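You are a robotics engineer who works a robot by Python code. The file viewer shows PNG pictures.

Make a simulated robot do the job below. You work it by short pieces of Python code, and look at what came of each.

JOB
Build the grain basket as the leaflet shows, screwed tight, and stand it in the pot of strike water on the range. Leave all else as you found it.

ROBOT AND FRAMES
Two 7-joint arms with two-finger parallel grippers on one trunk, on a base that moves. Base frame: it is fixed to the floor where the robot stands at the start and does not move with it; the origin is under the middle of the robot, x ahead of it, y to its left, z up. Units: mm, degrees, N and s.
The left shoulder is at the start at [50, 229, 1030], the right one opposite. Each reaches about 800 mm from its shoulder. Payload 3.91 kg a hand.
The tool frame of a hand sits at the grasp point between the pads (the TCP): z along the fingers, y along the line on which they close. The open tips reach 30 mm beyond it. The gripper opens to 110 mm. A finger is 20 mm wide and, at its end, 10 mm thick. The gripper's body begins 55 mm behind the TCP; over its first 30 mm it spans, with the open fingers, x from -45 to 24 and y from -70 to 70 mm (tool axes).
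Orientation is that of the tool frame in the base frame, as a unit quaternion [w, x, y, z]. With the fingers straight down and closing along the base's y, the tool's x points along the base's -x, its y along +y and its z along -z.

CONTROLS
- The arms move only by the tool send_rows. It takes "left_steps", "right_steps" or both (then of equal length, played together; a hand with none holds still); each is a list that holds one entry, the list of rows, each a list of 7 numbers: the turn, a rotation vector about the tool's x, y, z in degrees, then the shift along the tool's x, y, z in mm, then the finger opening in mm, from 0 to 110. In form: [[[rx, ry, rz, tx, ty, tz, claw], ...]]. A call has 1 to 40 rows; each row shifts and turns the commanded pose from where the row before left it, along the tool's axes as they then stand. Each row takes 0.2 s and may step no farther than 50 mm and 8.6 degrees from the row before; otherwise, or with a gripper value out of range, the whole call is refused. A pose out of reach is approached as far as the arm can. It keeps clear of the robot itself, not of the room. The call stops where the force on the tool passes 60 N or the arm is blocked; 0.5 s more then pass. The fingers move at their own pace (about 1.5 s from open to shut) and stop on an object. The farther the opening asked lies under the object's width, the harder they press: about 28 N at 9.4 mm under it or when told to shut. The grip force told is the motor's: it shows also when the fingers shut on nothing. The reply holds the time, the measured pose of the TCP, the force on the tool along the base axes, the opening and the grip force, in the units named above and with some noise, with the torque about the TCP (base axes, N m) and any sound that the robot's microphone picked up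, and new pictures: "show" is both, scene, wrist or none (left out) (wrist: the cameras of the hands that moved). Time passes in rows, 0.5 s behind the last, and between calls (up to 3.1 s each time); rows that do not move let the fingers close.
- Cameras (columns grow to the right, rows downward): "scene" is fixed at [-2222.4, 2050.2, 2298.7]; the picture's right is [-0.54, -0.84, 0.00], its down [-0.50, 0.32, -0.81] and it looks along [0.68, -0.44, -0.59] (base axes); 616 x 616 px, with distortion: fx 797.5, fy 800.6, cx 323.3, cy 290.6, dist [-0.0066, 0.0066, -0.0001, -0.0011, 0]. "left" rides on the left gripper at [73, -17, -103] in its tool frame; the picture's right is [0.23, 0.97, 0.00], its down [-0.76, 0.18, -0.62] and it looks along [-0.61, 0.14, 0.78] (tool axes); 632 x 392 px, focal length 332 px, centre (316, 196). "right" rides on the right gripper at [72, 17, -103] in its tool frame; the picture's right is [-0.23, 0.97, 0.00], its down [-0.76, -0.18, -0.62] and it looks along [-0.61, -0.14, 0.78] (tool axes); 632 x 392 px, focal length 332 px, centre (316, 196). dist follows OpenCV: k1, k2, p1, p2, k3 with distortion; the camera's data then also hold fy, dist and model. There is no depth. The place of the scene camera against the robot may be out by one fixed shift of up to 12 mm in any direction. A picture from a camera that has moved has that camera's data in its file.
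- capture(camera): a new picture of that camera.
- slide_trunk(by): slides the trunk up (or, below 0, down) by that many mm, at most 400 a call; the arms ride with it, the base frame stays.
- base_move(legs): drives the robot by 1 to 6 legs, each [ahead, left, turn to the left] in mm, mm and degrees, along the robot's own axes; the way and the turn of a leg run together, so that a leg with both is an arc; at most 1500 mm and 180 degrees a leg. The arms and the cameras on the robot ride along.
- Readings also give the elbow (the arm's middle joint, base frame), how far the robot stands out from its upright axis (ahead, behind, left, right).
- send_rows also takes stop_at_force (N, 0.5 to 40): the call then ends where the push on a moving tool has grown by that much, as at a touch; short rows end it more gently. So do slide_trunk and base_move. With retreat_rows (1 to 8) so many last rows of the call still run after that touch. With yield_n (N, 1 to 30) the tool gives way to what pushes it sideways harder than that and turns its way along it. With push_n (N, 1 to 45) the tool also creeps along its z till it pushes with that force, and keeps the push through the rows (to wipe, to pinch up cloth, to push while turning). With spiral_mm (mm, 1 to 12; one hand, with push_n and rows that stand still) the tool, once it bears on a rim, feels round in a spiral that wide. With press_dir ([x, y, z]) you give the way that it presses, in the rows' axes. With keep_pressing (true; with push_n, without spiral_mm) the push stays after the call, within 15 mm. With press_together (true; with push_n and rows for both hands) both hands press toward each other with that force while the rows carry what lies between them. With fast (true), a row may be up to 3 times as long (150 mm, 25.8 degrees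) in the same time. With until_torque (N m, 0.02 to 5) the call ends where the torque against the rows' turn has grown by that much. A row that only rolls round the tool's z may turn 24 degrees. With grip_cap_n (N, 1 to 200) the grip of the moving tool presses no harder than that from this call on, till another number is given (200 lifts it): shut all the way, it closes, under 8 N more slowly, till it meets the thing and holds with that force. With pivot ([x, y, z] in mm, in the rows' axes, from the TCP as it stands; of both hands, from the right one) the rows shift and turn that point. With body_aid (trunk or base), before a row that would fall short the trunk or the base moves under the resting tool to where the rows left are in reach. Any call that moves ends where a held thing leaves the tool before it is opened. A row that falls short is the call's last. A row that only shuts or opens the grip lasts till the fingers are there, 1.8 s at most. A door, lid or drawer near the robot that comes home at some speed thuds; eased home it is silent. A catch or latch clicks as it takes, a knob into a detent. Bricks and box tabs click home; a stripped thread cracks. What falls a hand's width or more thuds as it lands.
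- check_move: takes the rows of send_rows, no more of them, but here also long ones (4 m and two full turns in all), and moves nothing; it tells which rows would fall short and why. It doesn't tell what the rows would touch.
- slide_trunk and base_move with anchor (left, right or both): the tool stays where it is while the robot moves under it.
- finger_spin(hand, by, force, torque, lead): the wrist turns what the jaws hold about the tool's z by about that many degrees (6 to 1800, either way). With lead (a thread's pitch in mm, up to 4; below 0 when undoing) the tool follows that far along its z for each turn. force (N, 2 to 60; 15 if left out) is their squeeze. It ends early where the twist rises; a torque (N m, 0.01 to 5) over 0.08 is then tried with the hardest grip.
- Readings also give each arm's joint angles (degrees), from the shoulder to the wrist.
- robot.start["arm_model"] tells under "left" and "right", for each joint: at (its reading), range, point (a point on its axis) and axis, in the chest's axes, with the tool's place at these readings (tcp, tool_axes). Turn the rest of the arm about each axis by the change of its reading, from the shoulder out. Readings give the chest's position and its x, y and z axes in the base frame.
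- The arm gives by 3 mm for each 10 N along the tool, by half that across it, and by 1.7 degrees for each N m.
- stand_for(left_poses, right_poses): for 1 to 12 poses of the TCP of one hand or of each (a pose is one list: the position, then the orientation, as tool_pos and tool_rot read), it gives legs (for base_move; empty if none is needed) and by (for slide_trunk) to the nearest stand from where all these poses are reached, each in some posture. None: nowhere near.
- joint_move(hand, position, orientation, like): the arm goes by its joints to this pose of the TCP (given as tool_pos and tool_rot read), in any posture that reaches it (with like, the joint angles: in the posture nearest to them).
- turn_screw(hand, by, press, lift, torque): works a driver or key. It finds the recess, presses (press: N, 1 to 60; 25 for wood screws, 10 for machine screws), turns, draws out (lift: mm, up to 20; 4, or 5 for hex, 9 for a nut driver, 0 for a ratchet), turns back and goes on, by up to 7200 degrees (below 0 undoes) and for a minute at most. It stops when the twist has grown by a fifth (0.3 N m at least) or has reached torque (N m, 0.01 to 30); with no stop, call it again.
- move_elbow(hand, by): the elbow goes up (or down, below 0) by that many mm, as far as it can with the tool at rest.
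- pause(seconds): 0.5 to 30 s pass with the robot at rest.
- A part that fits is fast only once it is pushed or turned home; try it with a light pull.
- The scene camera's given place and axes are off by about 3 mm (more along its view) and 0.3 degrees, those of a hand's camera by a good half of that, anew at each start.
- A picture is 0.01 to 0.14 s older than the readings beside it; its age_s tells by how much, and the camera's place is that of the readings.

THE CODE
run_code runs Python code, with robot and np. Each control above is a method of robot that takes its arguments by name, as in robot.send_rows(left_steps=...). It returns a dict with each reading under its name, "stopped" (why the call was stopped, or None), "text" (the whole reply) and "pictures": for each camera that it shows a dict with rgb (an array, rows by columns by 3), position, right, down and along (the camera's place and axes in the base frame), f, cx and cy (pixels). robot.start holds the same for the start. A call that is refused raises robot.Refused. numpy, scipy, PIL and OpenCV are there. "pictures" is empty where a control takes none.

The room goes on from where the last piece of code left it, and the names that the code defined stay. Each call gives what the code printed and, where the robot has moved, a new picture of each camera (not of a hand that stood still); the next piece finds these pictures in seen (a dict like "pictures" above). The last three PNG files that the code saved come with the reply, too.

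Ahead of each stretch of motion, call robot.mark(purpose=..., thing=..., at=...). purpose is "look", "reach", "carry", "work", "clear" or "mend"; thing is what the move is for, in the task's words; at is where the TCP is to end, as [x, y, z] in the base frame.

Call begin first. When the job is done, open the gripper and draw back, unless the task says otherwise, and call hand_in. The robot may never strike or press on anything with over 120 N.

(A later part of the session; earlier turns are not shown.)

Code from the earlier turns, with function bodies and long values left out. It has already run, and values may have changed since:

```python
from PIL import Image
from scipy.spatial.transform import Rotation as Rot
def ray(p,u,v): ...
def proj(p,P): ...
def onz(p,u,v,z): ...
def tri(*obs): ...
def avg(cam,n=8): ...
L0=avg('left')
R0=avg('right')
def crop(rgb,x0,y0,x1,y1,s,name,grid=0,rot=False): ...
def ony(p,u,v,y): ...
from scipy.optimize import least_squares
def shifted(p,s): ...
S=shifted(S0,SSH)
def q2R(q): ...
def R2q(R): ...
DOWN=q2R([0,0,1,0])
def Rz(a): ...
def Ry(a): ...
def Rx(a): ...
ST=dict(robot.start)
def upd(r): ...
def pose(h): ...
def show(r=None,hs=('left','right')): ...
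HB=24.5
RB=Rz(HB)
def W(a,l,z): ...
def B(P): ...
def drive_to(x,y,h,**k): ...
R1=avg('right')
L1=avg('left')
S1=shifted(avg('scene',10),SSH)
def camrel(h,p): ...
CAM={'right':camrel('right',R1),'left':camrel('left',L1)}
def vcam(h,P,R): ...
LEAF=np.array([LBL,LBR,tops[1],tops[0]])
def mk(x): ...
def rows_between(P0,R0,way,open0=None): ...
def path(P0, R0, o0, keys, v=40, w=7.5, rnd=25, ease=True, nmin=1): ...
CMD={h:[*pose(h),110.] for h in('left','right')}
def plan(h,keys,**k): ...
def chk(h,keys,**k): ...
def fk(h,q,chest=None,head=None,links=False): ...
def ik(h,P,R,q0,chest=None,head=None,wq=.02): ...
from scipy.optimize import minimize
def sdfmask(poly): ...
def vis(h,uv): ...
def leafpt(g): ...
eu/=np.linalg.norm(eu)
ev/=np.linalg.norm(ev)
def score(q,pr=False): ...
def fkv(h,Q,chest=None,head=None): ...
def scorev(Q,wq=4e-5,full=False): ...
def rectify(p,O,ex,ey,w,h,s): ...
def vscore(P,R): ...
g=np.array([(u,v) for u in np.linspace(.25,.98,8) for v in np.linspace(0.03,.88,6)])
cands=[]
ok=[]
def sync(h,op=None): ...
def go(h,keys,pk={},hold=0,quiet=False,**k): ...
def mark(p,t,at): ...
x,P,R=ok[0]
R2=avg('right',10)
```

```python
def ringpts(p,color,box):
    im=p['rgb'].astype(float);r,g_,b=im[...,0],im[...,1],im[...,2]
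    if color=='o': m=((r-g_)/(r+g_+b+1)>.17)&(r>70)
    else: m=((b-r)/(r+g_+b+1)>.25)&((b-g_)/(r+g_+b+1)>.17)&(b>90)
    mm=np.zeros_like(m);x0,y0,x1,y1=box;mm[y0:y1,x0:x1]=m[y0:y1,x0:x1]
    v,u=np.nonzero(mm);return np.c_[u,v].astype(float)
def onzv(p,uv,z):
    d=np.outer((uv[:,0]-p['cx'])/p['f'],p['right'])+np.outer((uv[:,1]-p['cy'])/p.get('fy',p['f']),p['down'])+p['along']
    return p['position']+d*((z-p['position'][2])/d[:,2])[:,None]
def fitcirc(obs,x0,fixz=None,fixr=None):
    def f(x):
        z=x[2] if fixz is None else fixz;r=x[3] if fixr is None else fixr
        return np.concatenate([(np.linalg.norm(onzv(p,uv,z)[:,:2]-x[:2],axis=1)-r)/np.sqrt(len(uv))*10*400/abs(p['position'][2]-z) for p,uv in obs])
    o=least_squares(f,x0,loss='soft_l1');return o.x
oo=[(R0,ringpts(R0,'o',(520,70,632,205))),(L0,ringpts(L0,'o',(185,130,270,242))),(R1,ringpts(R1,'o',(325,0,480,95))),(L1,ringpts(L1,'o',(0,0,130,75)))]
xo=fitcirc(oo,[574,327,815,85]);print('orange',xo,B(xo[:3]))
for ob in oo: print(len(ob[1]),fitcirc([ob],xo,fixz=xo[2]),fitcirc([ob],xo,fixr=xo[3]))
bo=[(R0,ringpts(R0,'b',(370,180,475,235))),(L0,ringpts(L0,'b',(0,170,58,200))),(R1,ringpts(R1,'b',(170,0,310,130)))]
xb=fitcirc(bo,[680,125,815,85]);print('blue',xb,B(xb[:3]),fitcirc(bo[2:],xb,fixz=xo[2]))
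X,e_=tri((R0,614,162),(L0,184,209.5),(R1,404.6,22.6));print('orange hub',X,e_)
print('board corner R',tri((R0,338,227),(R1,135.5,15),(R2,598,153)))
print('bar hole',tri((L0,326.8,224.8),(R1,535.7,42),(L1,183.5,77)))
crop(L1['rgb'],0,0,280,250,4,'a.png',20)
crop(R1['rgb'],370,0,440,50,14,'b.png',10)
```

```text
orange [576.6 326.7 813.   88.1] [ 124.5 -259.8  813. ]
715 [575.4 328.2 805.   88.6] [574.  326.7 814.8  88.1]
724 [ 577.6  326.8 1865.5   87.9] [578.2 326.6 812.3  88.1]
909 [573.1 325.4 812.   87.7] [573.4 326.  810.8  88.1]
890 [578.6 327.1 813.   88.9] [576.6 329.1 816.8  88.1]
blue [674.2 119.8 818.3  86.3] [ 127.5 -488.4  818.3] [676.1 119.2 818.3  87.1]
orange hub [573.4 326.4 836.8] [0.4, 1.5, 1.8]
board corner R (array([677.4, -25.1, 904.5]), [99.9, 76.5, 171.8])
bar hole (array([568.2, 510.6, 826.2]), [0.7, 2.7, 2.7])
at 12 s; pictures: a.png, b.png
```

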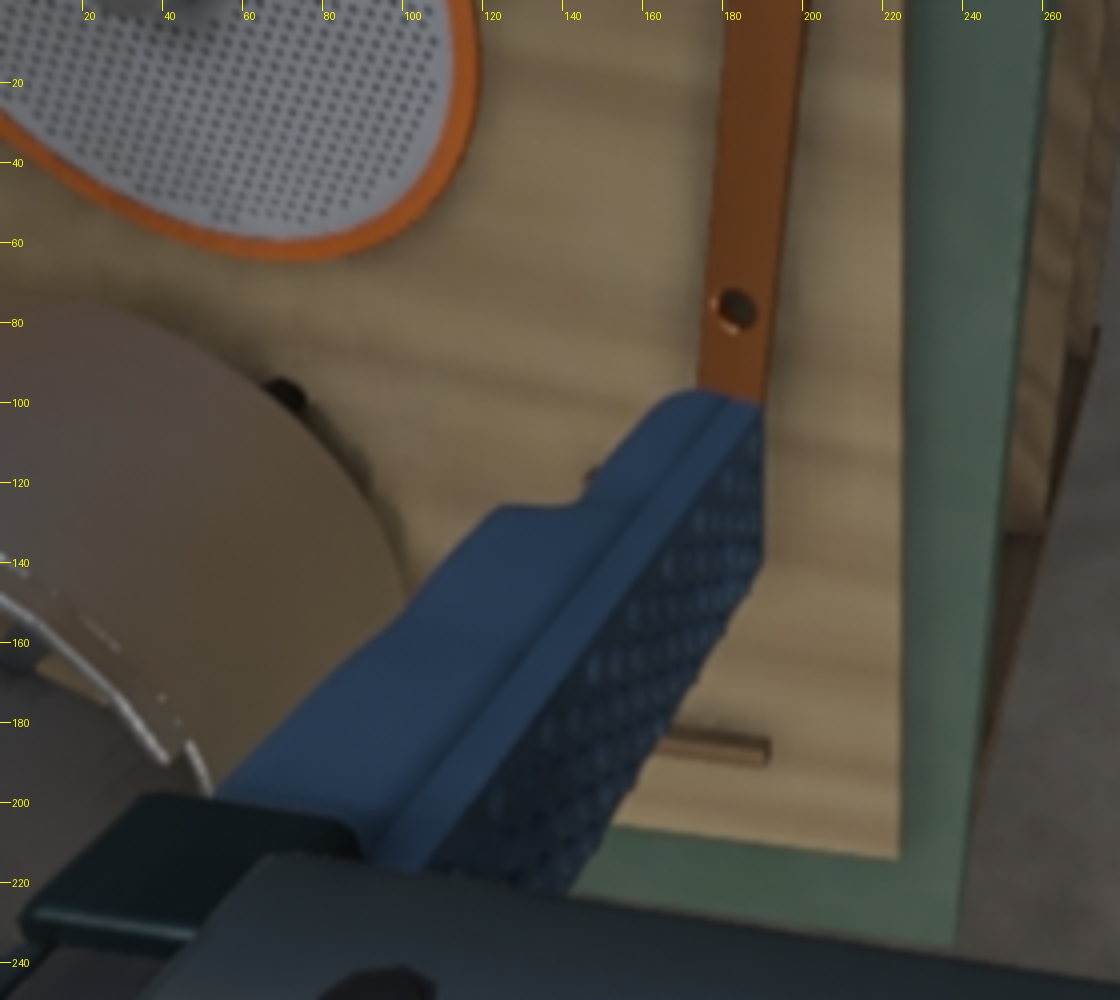

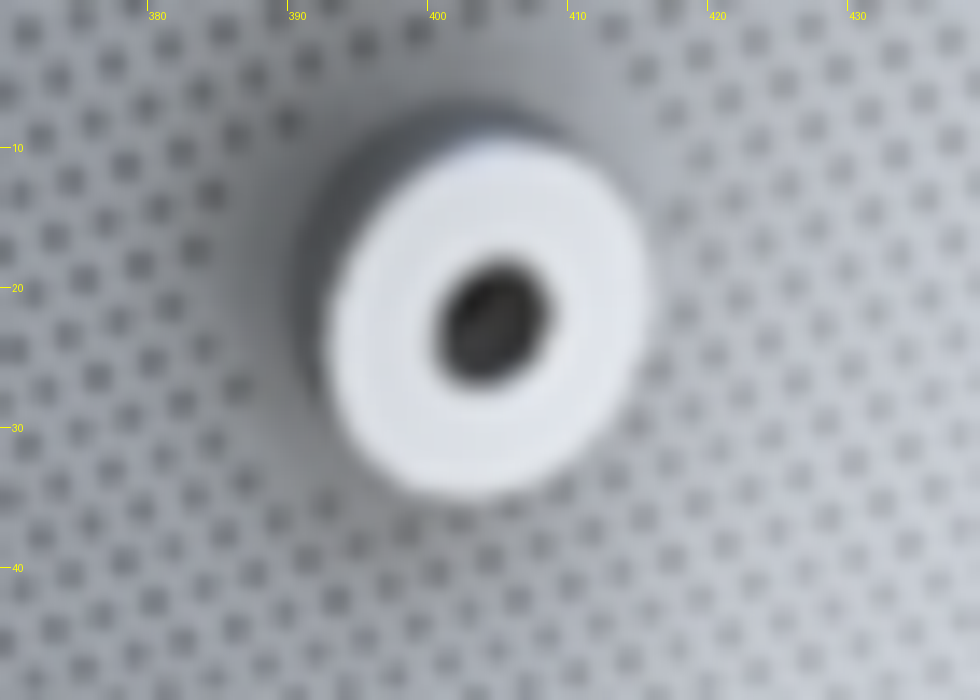

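```python
rimR1=np.array([(329.5,207),(333.7,193),(343.7,179.8),(357.8,168),(377.5,158.3),(396.7,154.2),(417.8,153.8),(437,158.2),(451.5,166.5),(462,177.8),(468.2,189.5),(467.5,204.2),(463.2,217),(333.2,232),(338.7,237)])
rimL1=np.array([(0,148.5),(20,165),(30,175),(46,184.5),(52,196.5)])
rimS=np.array([(256.3,74),(260,79),(268,81.7),(281,82),(288,80.7),(297,74),(293,69.5),(283,67),(275,66.7),(266,68),(259,70.5)])
xk=fitcirc([(R1,rimR1)],[780,370,960,95]);print(xk)
xk=fitcirc([(R1,rimR1),(S,rimS)],[780,370,960,95]);print(xk,B(xk[:3]))
print(fitcirc([(R1,rimR1),(L1,rimL1)],[780,370,960,95]))
q=onzv(R1,rimR1,xk[2]);d=B(q)-B(xk[:3]);print(np.c_[np.linalg.norm(d,axis=1),np.degrees(np.arctan2(d[:,1],d[:,0]))].T)
def onaxis(p,u,v,xy):
    o,d=ray(p,u,v);t=((np.array(xy)-o[:2])@d[:2])/(d[:2]@d[:2]);X=o+t*d;return X,round(float(np.linalg.norm(X[:2]-xy)),1)
print('stud top',onaxis(R1,386.3,177,xk[:2]),'stud base',onaxis(R1,382.5,162,xk[:2]))
print('post top',tri((R1,282.3,206.5),(S1,300,71.5)))
print('post base',onz(R1,287.5,165,812),'scene',onz(S1,300.7,94.5,812))
pb=onz(R1,287.5,165,812)
print('post shoulder',onaxis(R1,285,187,pb[:2]),'top',onaxis(R1,282.3,206.5,pb[:2]),B(pb))
kb=onz(R1,276,208.5,812);print('knob',kb,B(kb),onaxis(R1,273.7,224,kb[:2]))
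print('hub',[np.linalg.norm(onz(R1,*a,837)-onz(R1,*b,837)) for a,b in (((392.7,24),(416,20.5)),((400.6,23.2),(408.8,22)))])
crop(R1['rgb'],255,150,305,240,12,'a.png',10)
crop(R1['rgb'],210,45,270,100,14,'b.png',10)
crop(S1['rgb'],250,60,315,120,16,'c.png',10)
```

```text
[758.2 347.3 989.2  86.1]
[780.8 360.5 961.4  93.8] [ 324.4 -313.7  961.4]
[780.8 360.3 961.8  93.8]
[[  93.4   94.2   93.7   94.    94.3   93.7   93.8   93.9   93.5   93.5   95.1   93.8   93.7   94.4   91.7]
 [-110.2 -125.2 -140.2 -155.1 -171.4  174.5  159.   143.6  129.   113.9  100.1   84.5   70.3  -80.7  -72.7]]
stud top (array([781.3, 359.8, 877.1]), 0.8) stud base (array([780.9, 360.4, 833.9]), 0.1)
post top (array([833.9, 206.9, 924.2]), [3.5, 3.5])
post base [829.3 204.8 812. ] scene [840.7 204.6 812. ]
post shoulder (array([829.3, 205.2, 876.6]), 0.4) top (array([829.3, 204.8, 925.3]), 0.0) [ 303.9 -475.5  812. ]
knob [933.8 195.1 812. ] [ 395.  -527.6  812. ] (array([933.8, 195. , 856. ]), 0.0)
hub [np.float64(29.20416333066748), np.float64(10.283958230967295)]
at 12 s; pictures: a.png, b.png, c.png
```

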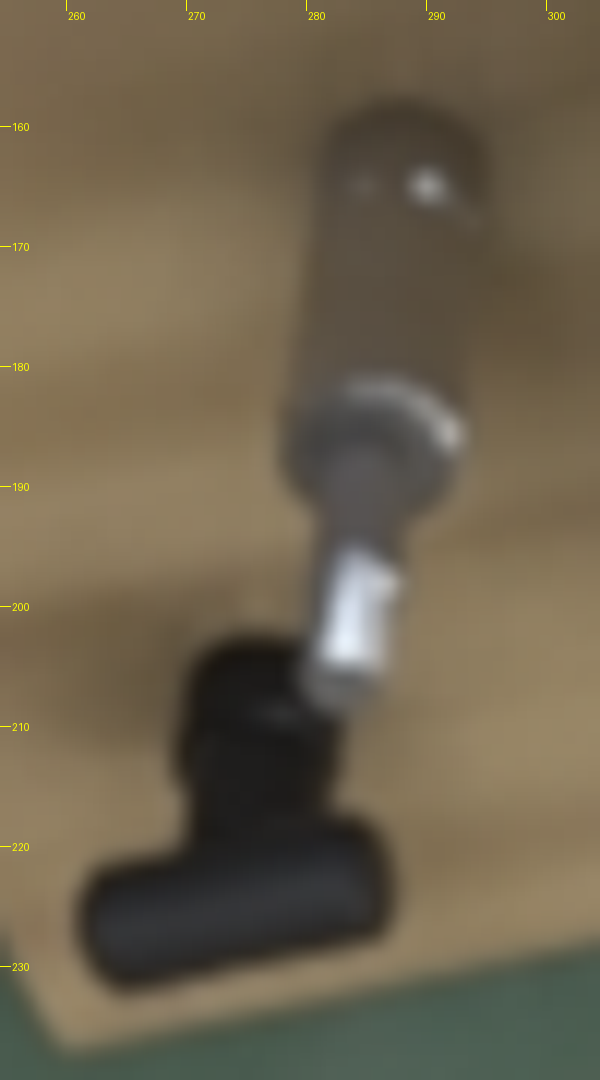

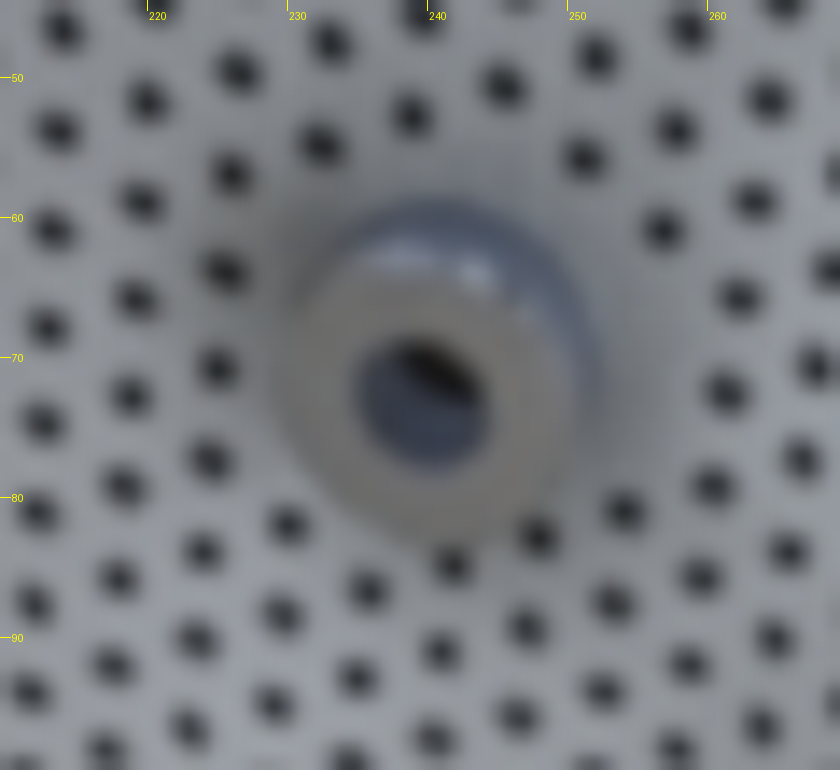

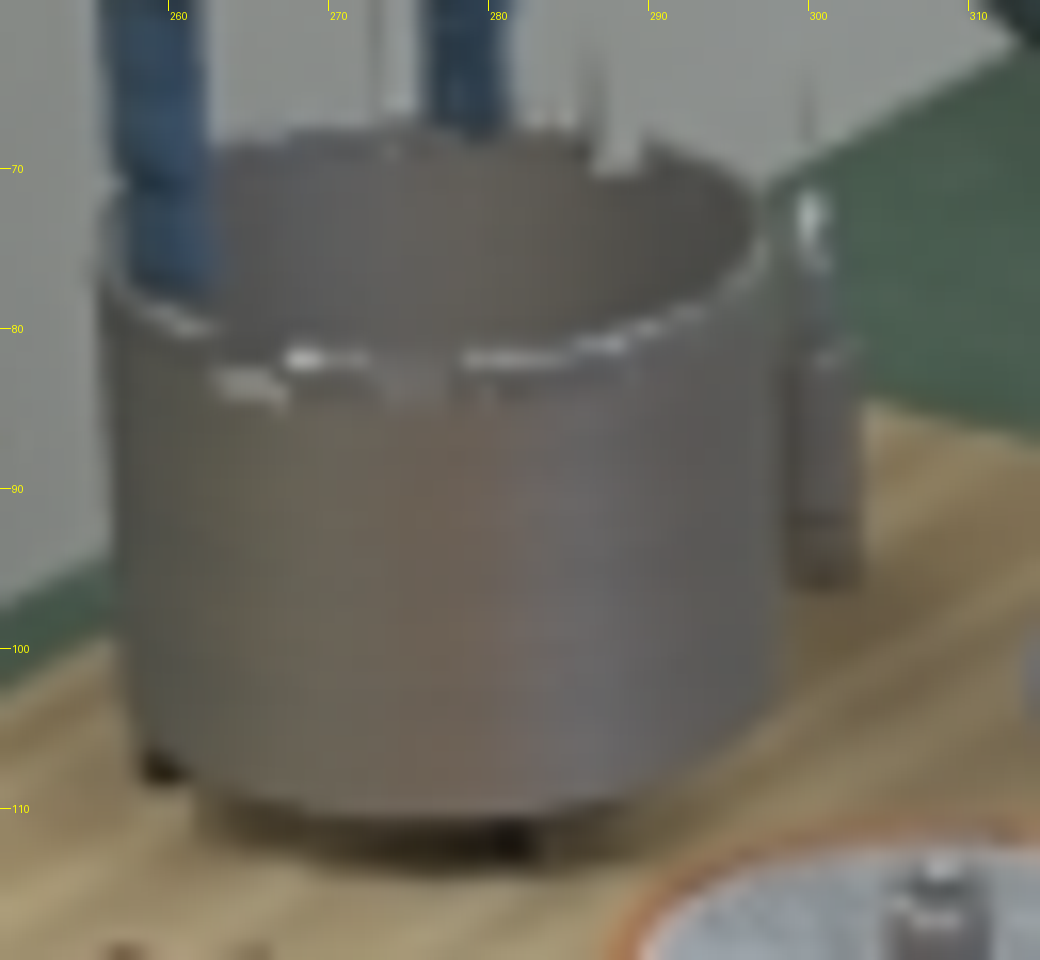

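```python
def RY(yaw): return RB*Rz(yaw)*DOWN   # hand down, yaw in bench frame (0: camera toward the robot)
KC=np.array([780.8,360.4]);OC=np.array([573.4,326.2]);BC=np.array([676.1,119.2]);PC=np.array([829.3,204.8]);NC=np.array([933.8,195.1]);HC=np.array([568.2,510.6])
ps=[[*KC,873],[*KC,1100],[*OC,850],[*BC,850],[*PC,885],[*NC,875],[*NC,1030],[*HC,850]]
print(robot.stand_for(right_poses=[[*map(float,p),*R2q(RY(-20))] for p in ps])['text'])
for hd,l in((20,-230),(25,-215),(25,-260),(30,-215),(35,-200)):
    c=W(-280,l,1157);sh=c+Rz(HB+hd).apply([50,-229,0]);shl=c+Rz(HB+hd).apply([50,229,0])
    print(hd,l,B(sh),[int(np.linalg.norm(np.array(p)+[0,0,190]-sh)) for p in ps],int(np.linalg.norm(shl[:2]-KC)))
for uv in((552,207),(632,112),(562,222),(530,255),(409,244)):
    print(uv,onz(L1,*uv,0),onz(L1,*uv,100),onz(L1,*uv,850))
crop(L1['rgb'],472,90,632,392,4,'a.png',20,rot=True)
```

```text
legs: [[-75.0, 0.0, 0.0], [0.0, 0.0, 60.0]]
by: 0.0
20 -230 [-154.7 -428.1 1157. ] [501, 510, 344, 313, 468, 566, 562, 499] 709
25 -215 [-137.9 -401.4 1157. ] [479, 488, 318, 304, 455, 555, 551, 470] 732
25 -260 [-137.9 -446.4 1157. ] [489, 498, 340, 294, 450, 546, 542, 501] 713
30 -215 [-122.2 -388.3 1157. ] [462, 471, 299, 295, 442, 543, 539, 450] 748
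35 -200 [-107.7 -358.9 1157. ] [444, 454, 276, 294, 435, 538, 533, 420] 769
(552, 207) [ 500.1 2176.9    0. ] [ 487.5 2051.   100. ] [ 392.9 1106.4  850. ]
(632, 112) [  28.5 1951.9    0. ] [  52.7 1843.5  100. ] [ 234.4 1030.7  850. ]
(562, 222) [ 524.5 2318.1    0. ] [ 509.9 2181.1  100. ] [ 401.1 1153.8  850. ]
(530, 255) [ 770.7 2421.2    0. ] [ 736.9 2276.2  100. ] [ 483.8 1188.5  850. ]
(409, 244) [1122.6 1795.2    0. ] [1061.4 1699.1  100. ] [602.1 978.1 850. ]
at 12 s; pictures: scene, a.png
```

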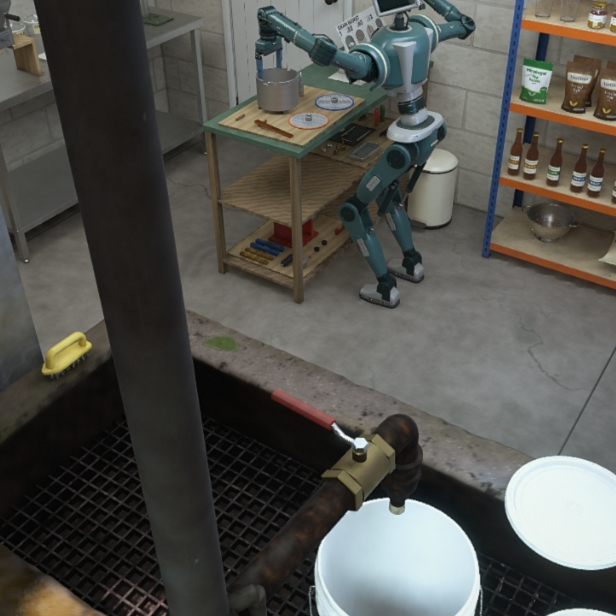

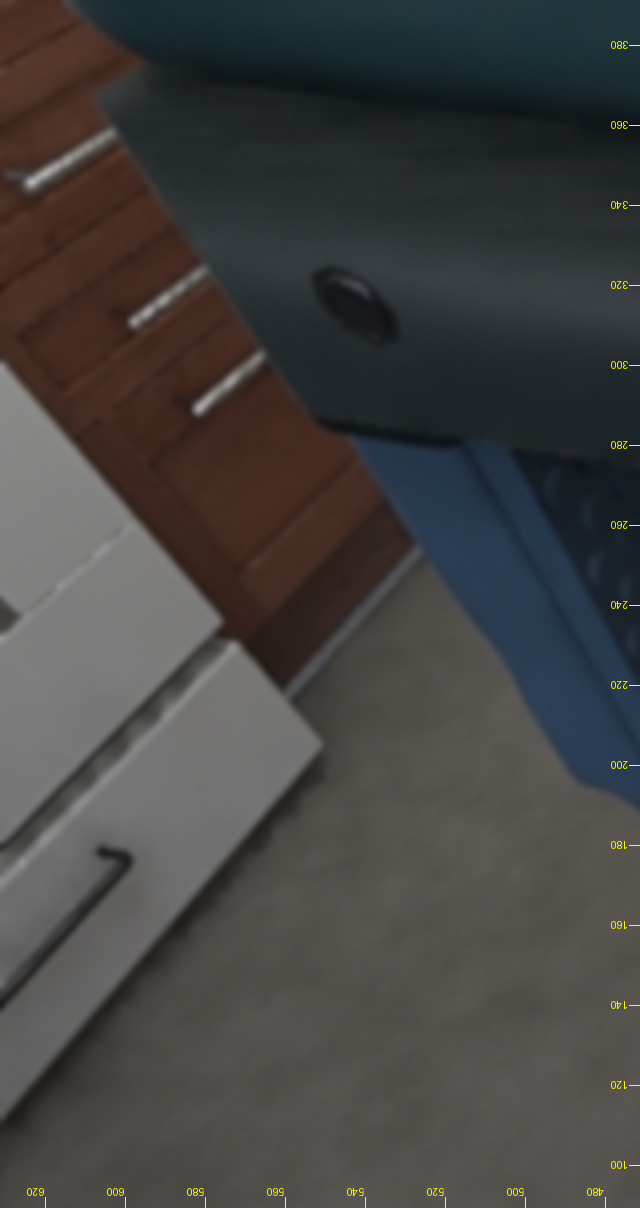

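```python
T=W(-284,-300,0)
mark('reach','orange screen',W(124,-261,1000))
r=drive_to(T[0],T[1],HB+20);show(r);print(ST['stands out'],B([*ST['robot x, y, heading'][:2],0]),B(ST['chest position']))
sync('left');sync('right');print(B(pose('right')[0]),B(pose('left')[0]))
R3=avg('right');L3=avg('left')
```

```text
stopped None t 13.6 base [219.2, 120.2, 44.5] chest [220.9, 118.8, 1157.9]
left [ 156.9  678.5 1177.6] x [-0.713, -0.702, -0.002] z [0.002, 0.001, -1.0] F [-0.2, -0.2, 0.1] T [-0.03, 0.02, -0.02] open 109.9 gf 0.1 J [4.1, 116.8, 12.8, 100.4, 119.9, -100.4, 15.4]
right [ 781.2  -41.9 1140.1] x [-0.594, -0.704, -0.39] z [0.499, 0.058, -0.864] F [-0.4, 0.4, 0.4] T [0.03, 0.0, 0.04] open 110.0 gf 0.0 J [121.1, 107.5, -81.3, 126.7, -100.4, 108.5, -170.0]
  > stops so far: 1
[392.0, 295.0, 571.0, 589.0] [-286.3 -299.4    0. ] [-285.4 -301.4 1157.9]
[ 157.8 -680.  1140.1] [-111.5  234.5 1177.6]
at 14 s; pictures: scene, right, left
```

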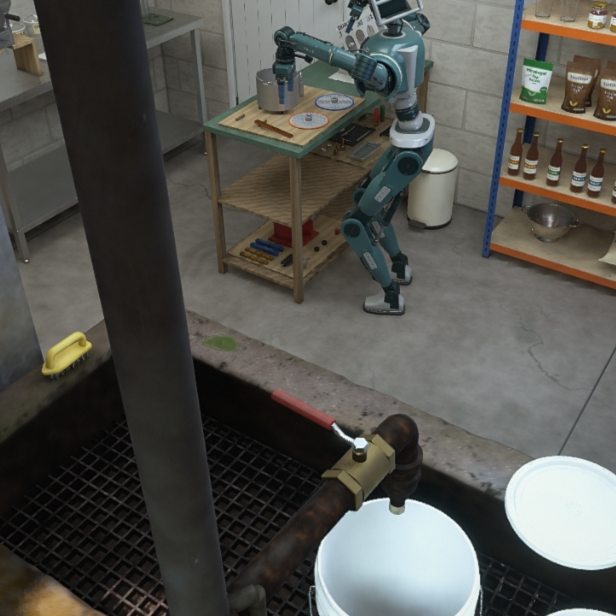

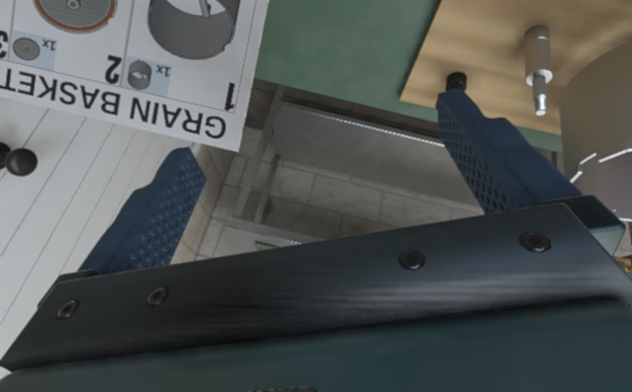

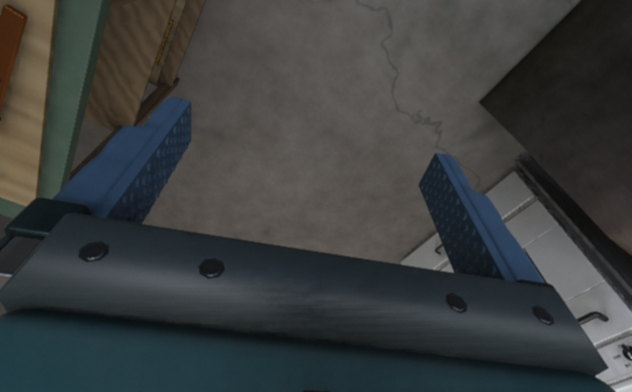

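```python
print('post top',tri((R1,282.3,206.5),(R3,541.5,112.5)),'shoulder',tri((R1,285,187),(R3,539.5,77)))
crop(R3['rgb'],430,10,632,200,6,'a.png',10)
keys=[(W(120,-480,1060),RY(0),90),([*OC,960],RY(0),70),([*OC,900],RY(0),60)]
chk('right',keys,rnd=80)
mark('reach','orange screen',[*OC,850])
r=go('right',keys,pk=dict(rnd=80))
R4=avg('right')
crop(R4['rgb'],0,0,632,260,2,'b.png',20)
```

```text
post top (array([828. , 205. , 928.9]), [1.4, 1.4]) shoulder (array([828.2, 205.4, 879.9]), [1.2, 1.2])
15 every row is in reach
stopped None t 17.1 base [219.1, 120.4, 44.5] chest [218.9, 120.5, 1158.8]
right [571.2 326.7 897.7] x [-0.911, -0.413, -0.006] z [0.006, 0.001, -1.0] F [0.2, 1.0, 0.0] T [0.01, 0.04, -0.03] open 59.5 gf 0.1 J [87.3, 33.7, -100.3, 111.9, -96.8, 80.0, -80.8]
  > right joints allow a turn about the tool's z of: [250.0, -90.0]
  > stops so far: 1
  B [ 119.6 -257.5  897.7] err [-2.2  0.5 -2.3] [ 0.1 -0.3 -0.1]
at 17 s; pictures: scene, right, a.png, b.png
```

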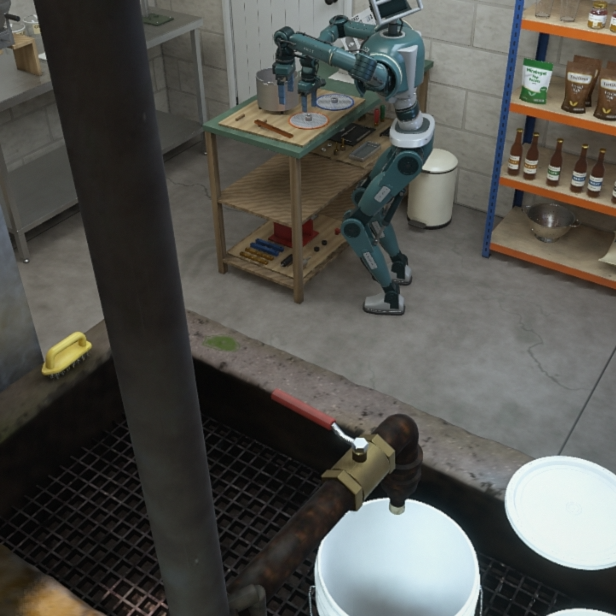

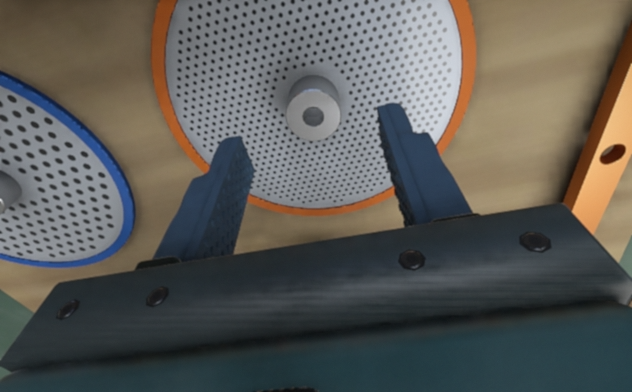

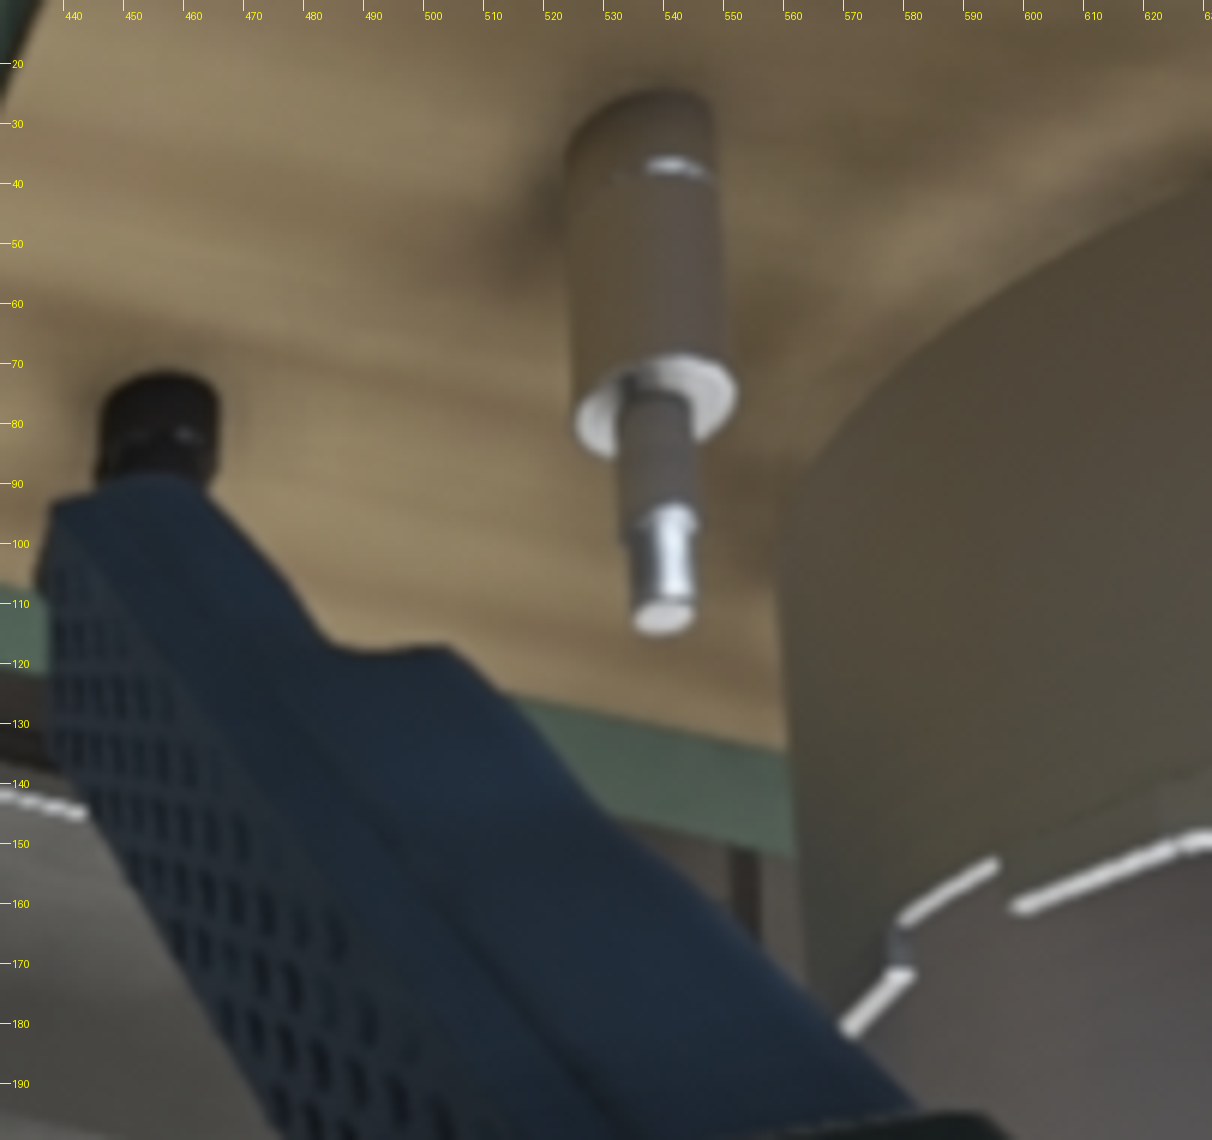

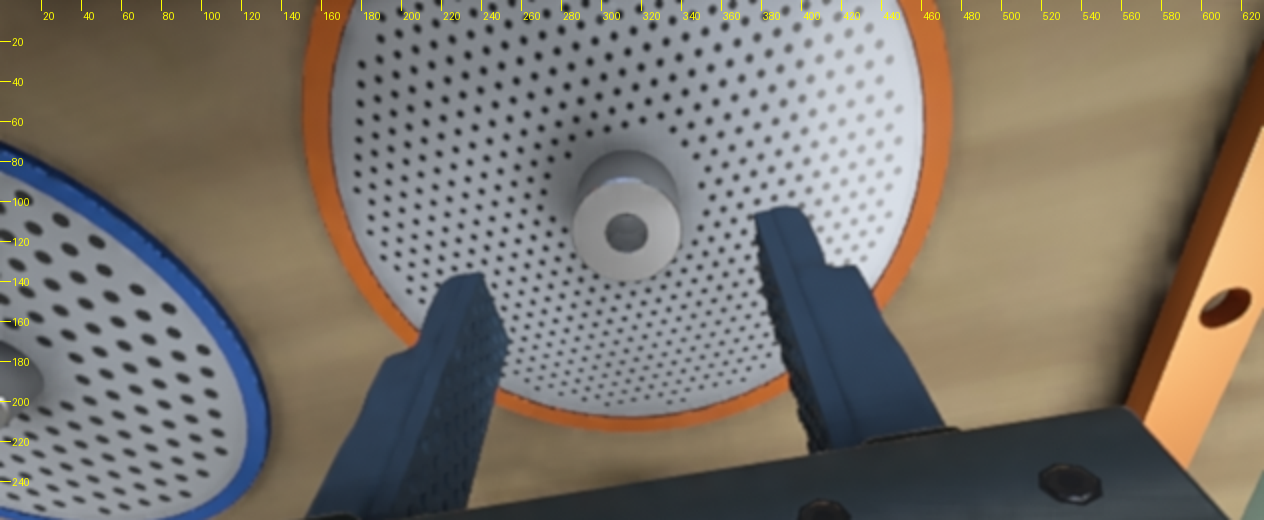

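```python
ps=[robot.capture(camera='right')['pictures']['right'] for _ in range(10)]
print(np.std([p['position'] for p in ps],0).round(3).tolist(),np.std([p['along'] for p in ps],0).round(5).tolist())
for p,u,v in ((R0,614,162),(R1,404.6,22.6)): print(tri((p,u,v),(R4,312.7,115.7)))
for z in(833,835,837,839): print(z,onz(R4,312.7,115.7,z))
o4=(R4,ringpts(R4,'o',(140,0,490,225)))
for z in(812,815,818): print(z,fitcirc([o4],xo,fixz=z)[[0,1,3]])
print(fitcirc([o4,oo[0],oo[2]],xo))
print('cam in tool',camrel('right',R4)[0])
# finger tip corners in the tool frame
def toolpt(h,u,v,zt):
    c,ax=CAM[h];d=ax[0]*(u-316)/331.6+ax[1]*(v-196)/331.6+ax[2];return c+d*(zt-c[2])/d[2]
print(toolpt('right',240.5,136.5,30),toolpt('right',253,171,30),toolpt('right',376.5,106.5,30))
print('bar hole',tri((R1,535.7,42),(R4,612.5,153)),tri((L0,326.8,224.8),(R4,612.5,153)))
crop(R4['rgb'],220,65,400,185,7,'b.png',10)
```

```text
[0.0, 0.0, 0.0] [0.0, 0.0, 0.0]
(array([572.5, 325.7, 838.1]), [0.1, 0.1])
(array([573.1, 325.3, 836.3]), [0.6, 0.6])
833 [575.  326.1 833. ]
835 [574.  325.9 835. ]
837 [573.1 325.8 837. ]
839 [572.2 325.6 839. ]
812 [575.  326.4  88.3]
815 [573.7 326.2  86.9]
818 [572.5 326.   85.5]
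[573.9 326.1 814.3  87.2]
cam in tool [  72.6   17.  -102.8]
[ 11.5 -30.7  30. ] [ -7.3 -31.7  30. ] [11.7 29.7 30. ]
bar hole (array([565.2, 506.6, 829.9]), [0.2, 0.2]) (array([566.1, 509.2, 828.3]), [0.5, 0.5])
at 17 s; pictures: b.png
```

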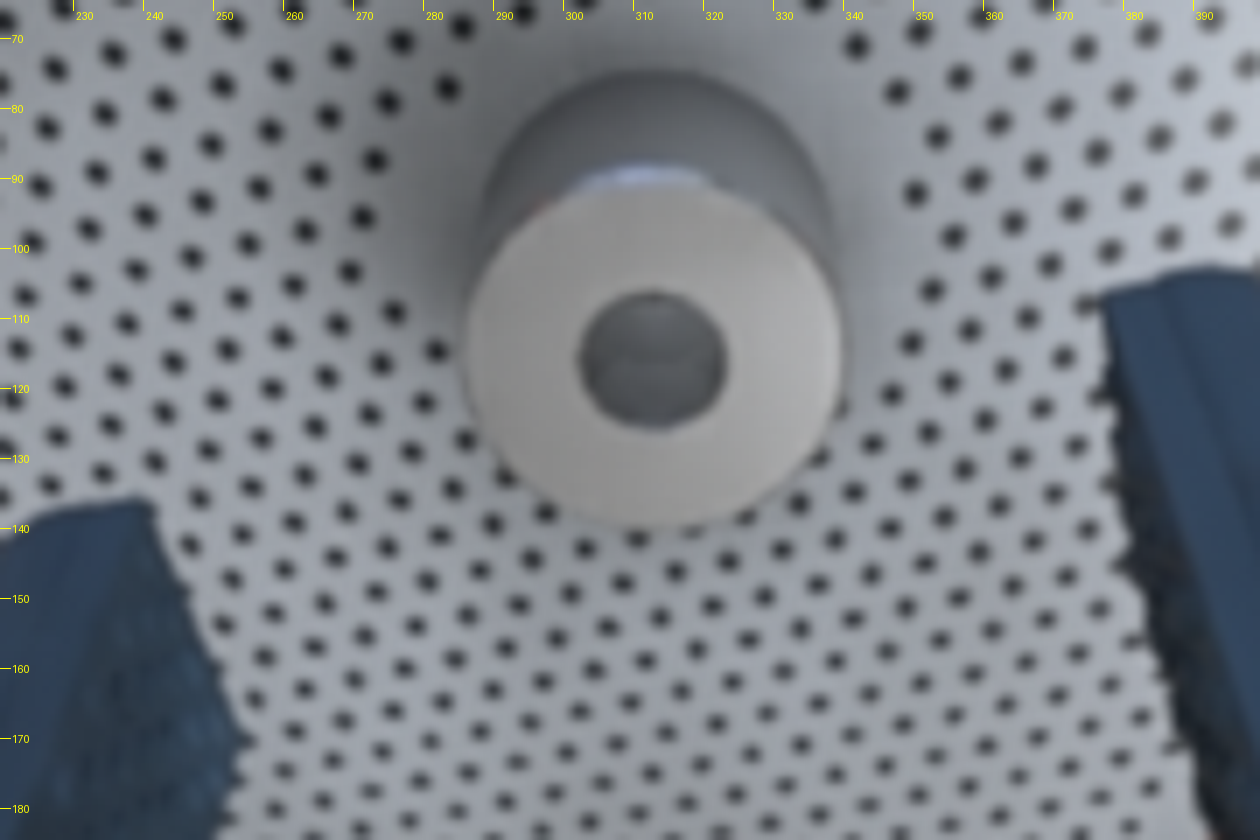

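```python
def camR(p): 
    U,_,Vt=np.linalg.svd(np.array([p['right'],p['down'],p['along']]).T);return Rot.from_matrix(U@Vt)
def axR(ax): 
    U,_,Vt=np.linalg.svd(np.array(ax).T);return Rot.from_matrix(U@Vt)
est=[axR(CAM['right'][1]),axR(camrel('right',R4)[1]),q2R(robot.start['right_tool_rot']).inv()*camR(R0)]
m=Rot.concatenate(est).mean();print([np.degrees((e*m.inv()).as_rotvec()).round(2).tolist() for e in est])
CAM['right']=(np.array([72.3,17.3,-102.7]),m.as_matrix().T)
est=[axR(CAM['left'][1]),axR(camrel('left',L3)[1]),q2R(robot.start['left_tool_rot']).inv()*camR(L0)]
CAM['left']=(np.array([73.3,-16.7,-102.7]),Rot.concatenate(est).mean().as_matrix().T)
def cpose(h,p=None):
    if p is None: p=robot.capture(camera=h)['pictures'][h]
    R=camR(p)*axR(CAM[h][1]).inv();return p['position']-R.apply(CAM[h][0]),R
def sync(h,op=None):
    P,R=cpose(h);CMD[h]=[P,R,CMD[h][2] if op is None else op]
LOG=[]
def go(h,keys,pk={},hold=0,quiet=False,resync=True,**k):
    if resync: sync(h)
    rows,w=plan(h,keys,**pk)
    rows+= [[0,0,0,0,0,0,rows[-1][6]]]*hold
    r=upd(robot.send_rows(**{h+'_steps':[rows]},**k))
    if r['stopped'] or any(x in k for x in('push_n','yield_n')): sync(h,w[-1][2])
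    else: CMD[h]=list(w[-1])
    P,R=cpose(h);Pm,Rm=pose(h);LOG.append((h,Rm.inv().apply(P-Pm),np.degrees((Rm.inv()*R).as_rotvec())))
    if not quiet:
        show(r,(h,));print('  P',P,'B',B(P),'err',P-w[-1][0],np.degrees((R*w[-1][1].inv()).as_rotvec()).round(2).tolist())
    return r
print(toolpt('right',240.5,136.5,30),toolpt('right',253,171,30),toolpt('right',376.5,106.5,30))
FO=np.array([0.3,-1.5,0])  # finger centre as the camera sees it, tool axes
Rg=RY(0);Pg=np.array([573.1,325.7,851.5])-Rg.apply(FO)
r=go('right',[(Pg,Rg,44)],pk=dict(v=25))
R5=avg('right',4)
r=upd(robot.send_rows(right_steps=[[[0,0,0,0,0,0,0]]]));CMD['right'][2]=0;show(r,('right',))
R6=avg('right',6);crop(R6['rgb'],220,100,400,240,6,'b.png',10)
```

```text
[[0.05, -0.03, 0.13], [-0.05, 0.04, -0.01], [0.0, -0.01, -0.12]]
[ 10.1 -31.7  30. ] [ -8.8 -32.6  30. ] [10.4 29.3 30. ]
stopped None t 18.1 base [219.1, 120.4, 44.5] chest [218.8, 120.4, 1158.8]
right [573.5 326.9 851.8] x [-0.909, -0.416, 0.007] z [-0.008, 0.0, -1.0] F [-0.8, 0.5, 0.3] T [0.02, 0.01, 0.0] open 43.4 gf 0.0 J [82.4, 32.9, -102.9, 108.4, -101.3, 75.8, -82.3]
  > right joints allow a turn about the tool's z of: [260.0, -90.0]
  > stops so far: 1
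  P [573.1 326.6 851.1] B [ 121.3 -258.4  851.1] err [ 0.4 -0.6 -0.4] [-0.05, 0.47, -0.04]
stopped None t 18.8 base [219.1, 120.4, 44.5] chest [218.9, 120.4, 1158.8]
right [573.6 326.8 851.9] x [-0.91, -0.414, 0.007] z [-0.008, 0.0, -1.0] F [-0.6, -0.2, 0.9] T [0.03, 0.02, 0.03] open 29.6 gf 27.9 J [82.4, 32.9, -102.9, 108.5, -101.3, 75.8, -82.3]
  > right joints allow a turn about the tool's z of: [260.0, -90.0]
  > stops so far: 1
at 19 s; pictures: scene, right, b.png
```

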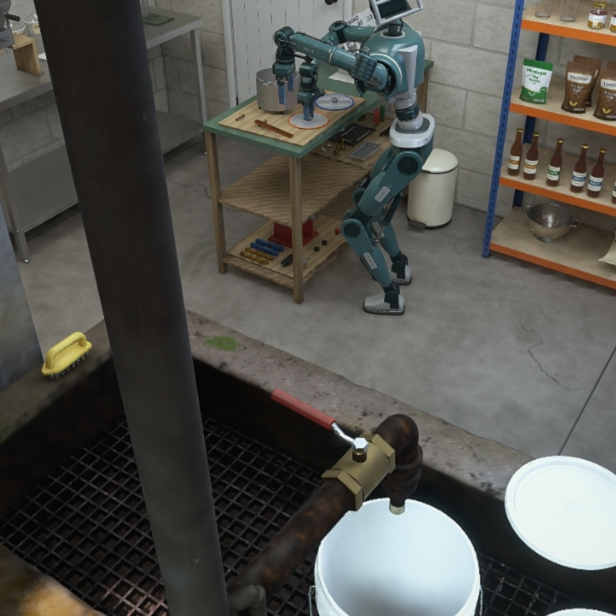

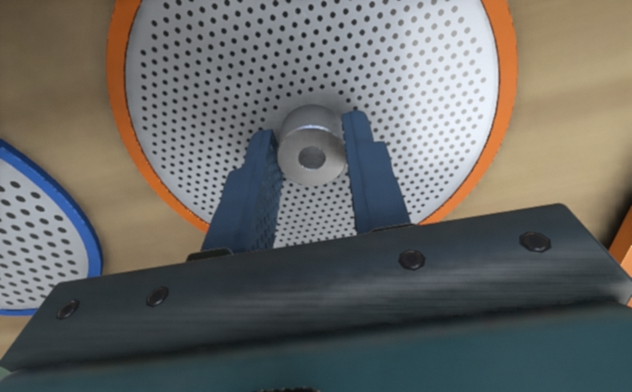

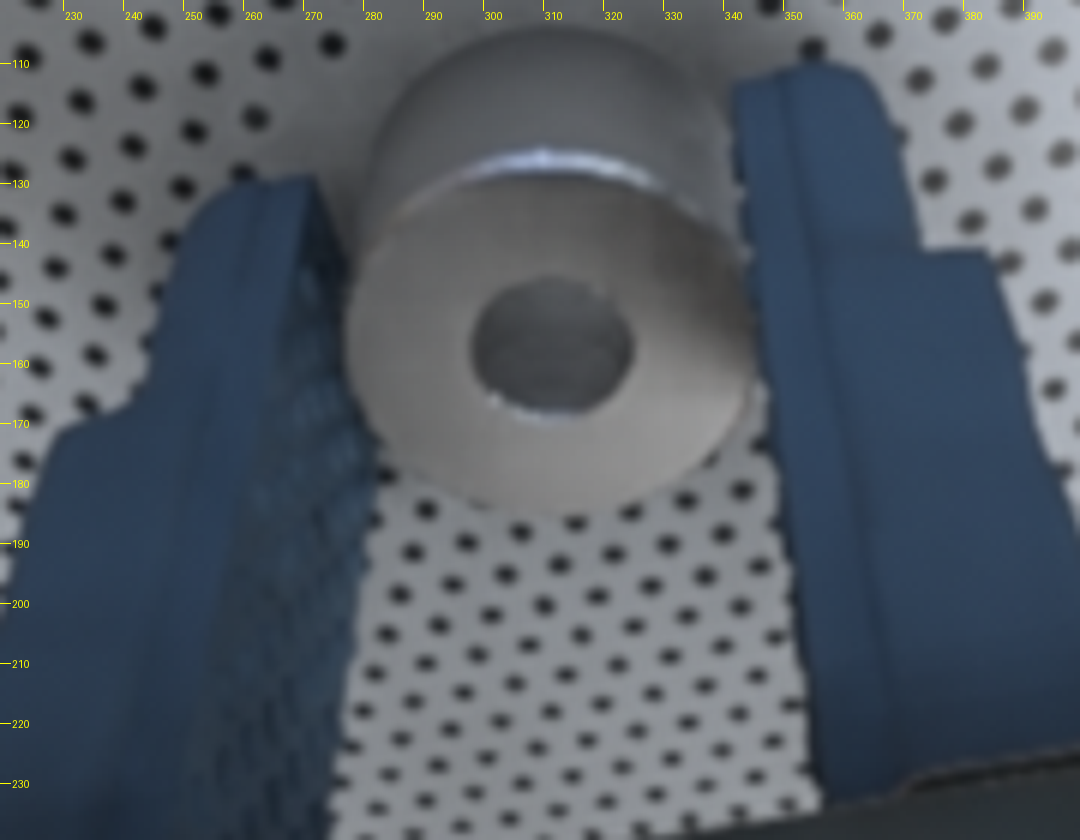

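```python
Pg,Rg=cpose('right')
hub=onz(R6,311.5,157.3,837);hubT=Rg.inv().apply(hub-Pg);print('hub',hub,hubT,'tri',tri((R4,312.7,115.7),(R0,614,162),(R1,404.6,22.6)))
o6=(R6,ringpts(R6,'o',(90,0,530,240)));print(fitcirc([o6],xo,fixz=814.5),fitcirc([o6,o4],xo),fitcirc([o6],xo,fixr=87.2))
off=Pg-hub
Pt=np.array([*(KC+off[:2]),1012])
mark('carry','orange screen',[*Pt[:2],876])
keys=[(Pg+RB.apply([-6,0,60]),Rg,0),(Pg+RB.apply([-6,0,185]),Rg,0),(Pt+[0,0,18],Rg,0),(Pt,Rg,0)]
chk('right',keys,rnd=30,v=35)
r=go('right',keys,pk=dict(rnd=30,v=35))
R7=avg('right',8);crop(R7['rgb'],0,0,632,300,2,'b.png',20)
```

```text
hub [571.7 325.1 837. ] [ 1.9 -0.8 14.1] tri (array([572.4, 325.2, 838.2]), [0.5, 0.5, 0.9])
[572.8 325.5 813.   86.3] [576.1 326.3 808.6  89.9] [573.6 325.6 813.   88.1]
14 every row is in reach
stopped None t 22.0 base [219.1, 120.4, 44.5] chest [220.0, 119.0, 1157.9]
right [ 785.9  365.  1013.6] x [-0.91, -0.414, 0.007] z [-0.008, 0.0, -1.0] F [0.3, 0.3, -1.5] T [0.01, -0.03, -0.03] open 29.6 gf 28.1 J [96.1, 32.8, -92.0, 68.3, -85.3, 93.2, -124.4]
  > right joints allow a turn about the tool's z of: [300.0, -40.0]
  > stops so far: 1
  P [ 784.2  365.4 1013.8] B [ 329.5 -310.6 1013.8] err [1.9 3.5 1.8] [-0.06, 0.01, 0.0]
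at 22 s; pictures: scene, right, b.png
```

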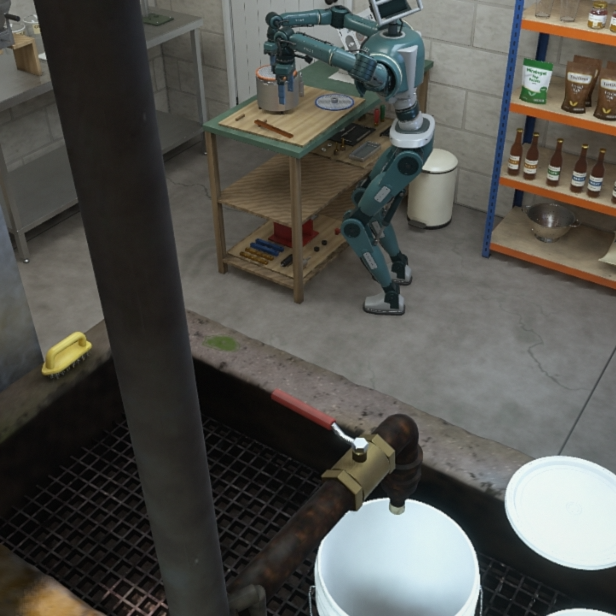

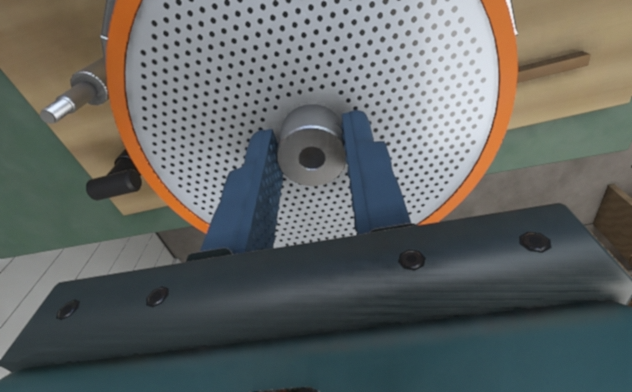

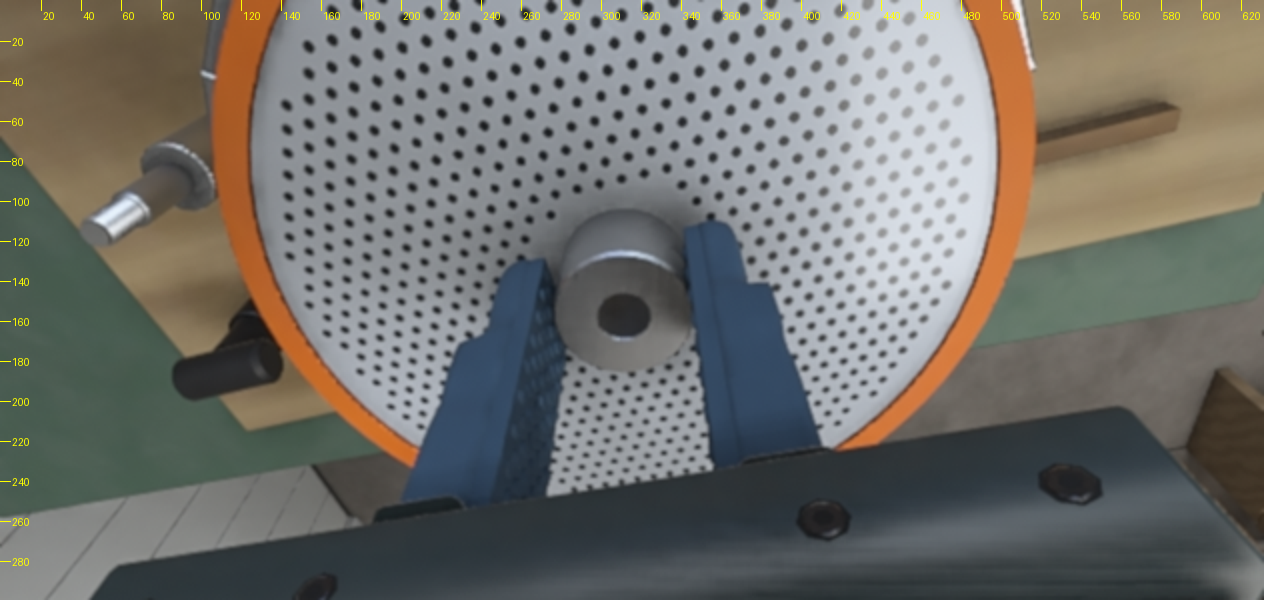

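```python
from PIL import ImageDraw
def overlay(p,curves,box,s,name,pts=()):
    x0,y0,x1,y1=box
    im=Image.fromarray(p['rgb'][y0:y1,x0:x1]).resize(((x1-x0)*s,(y1-y0)*s),Image.BICUBIC);d=ImageDraw.Draw(im)
    for C,col in curves:
        uv=(proj(p,C)-[x0,y0]+.5)*s
        d.line([tuple(a) for a in uv],fill=col,width=1)
    for C,col in pts:
        for a in (proj(p,C)-[x0,y0]+.5)*s: d.ellipse([a[0]-2,a[1]-2,a[0]+2,a[1]+2],outline=col)
    for x in range((x0//10+1)*10,x1,10):
        X=(x-x0+.5)*s; d.line([(X,0),(X,8)],fill=(255,255,0)); d.text((X+2,8),str(x),fill=(255,255,0)) if s*10>25 else None
    for y in range((y0//10+1)*10,y1,10):
        Y=(y-y0+.5)*s; d.line([(0,Y),(8,Y)],fill=(255,255,0)); d.text((10,Y-5),str(y),fill=(255,255,0)) if s*10>15 else None
    if name: im.save(name)
    return im
def circ(c,z,r,n=120,a0=0):
    t=np.radians(a0)+np.linspace(0,2*np.pi,n+1);return np.c_[c[0]+r*np.cos(t),c[1]+r*np.sin(t),np.full(n+1,z)]
def side(ims,name):
    im=Image.new('RGB',(sum(i.width for i in ims),max(i.height for i in ims)));x=0
    for i in ims: im.paste(i,(x,0));x+=i.width
    im.save(name)
cur=[(circ(KC,961.5,95.3,24,HB+84.6),(0,255,0))]
side([overlay(R7,cur,(85,0,135,80),12,None),overlay(R7,cur,(485,0,535,80),12,None)],'a.png')
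print('post top',tri((R1,282.3,206.5),(R3,540,112.3),(R7,48,115.5)),tri((R3,540,112.3),(R7,48,115.5)))
print(LOG)
print(cpose('right')[0])
crop(R7['rgb'],30,50,160,215,7,'b.png',10)
```

```text
post top (array([830.2, 206.1, 925.9]), [1.7, 1.9, 1.0]) (array([830.6, 207.2, 926.3]), [1.1, 1.1])
[('right', array([ 0.5, -0.1,  0.7]), array([0.1, 0. , 0.1])), ('right', array([ 1.3,  1.1, -0.2]), array([0.1, 0. , 0. ]))]
[ 784.2  365.4 1013.8]
at 22 s; pictures: a.png, b.png
```

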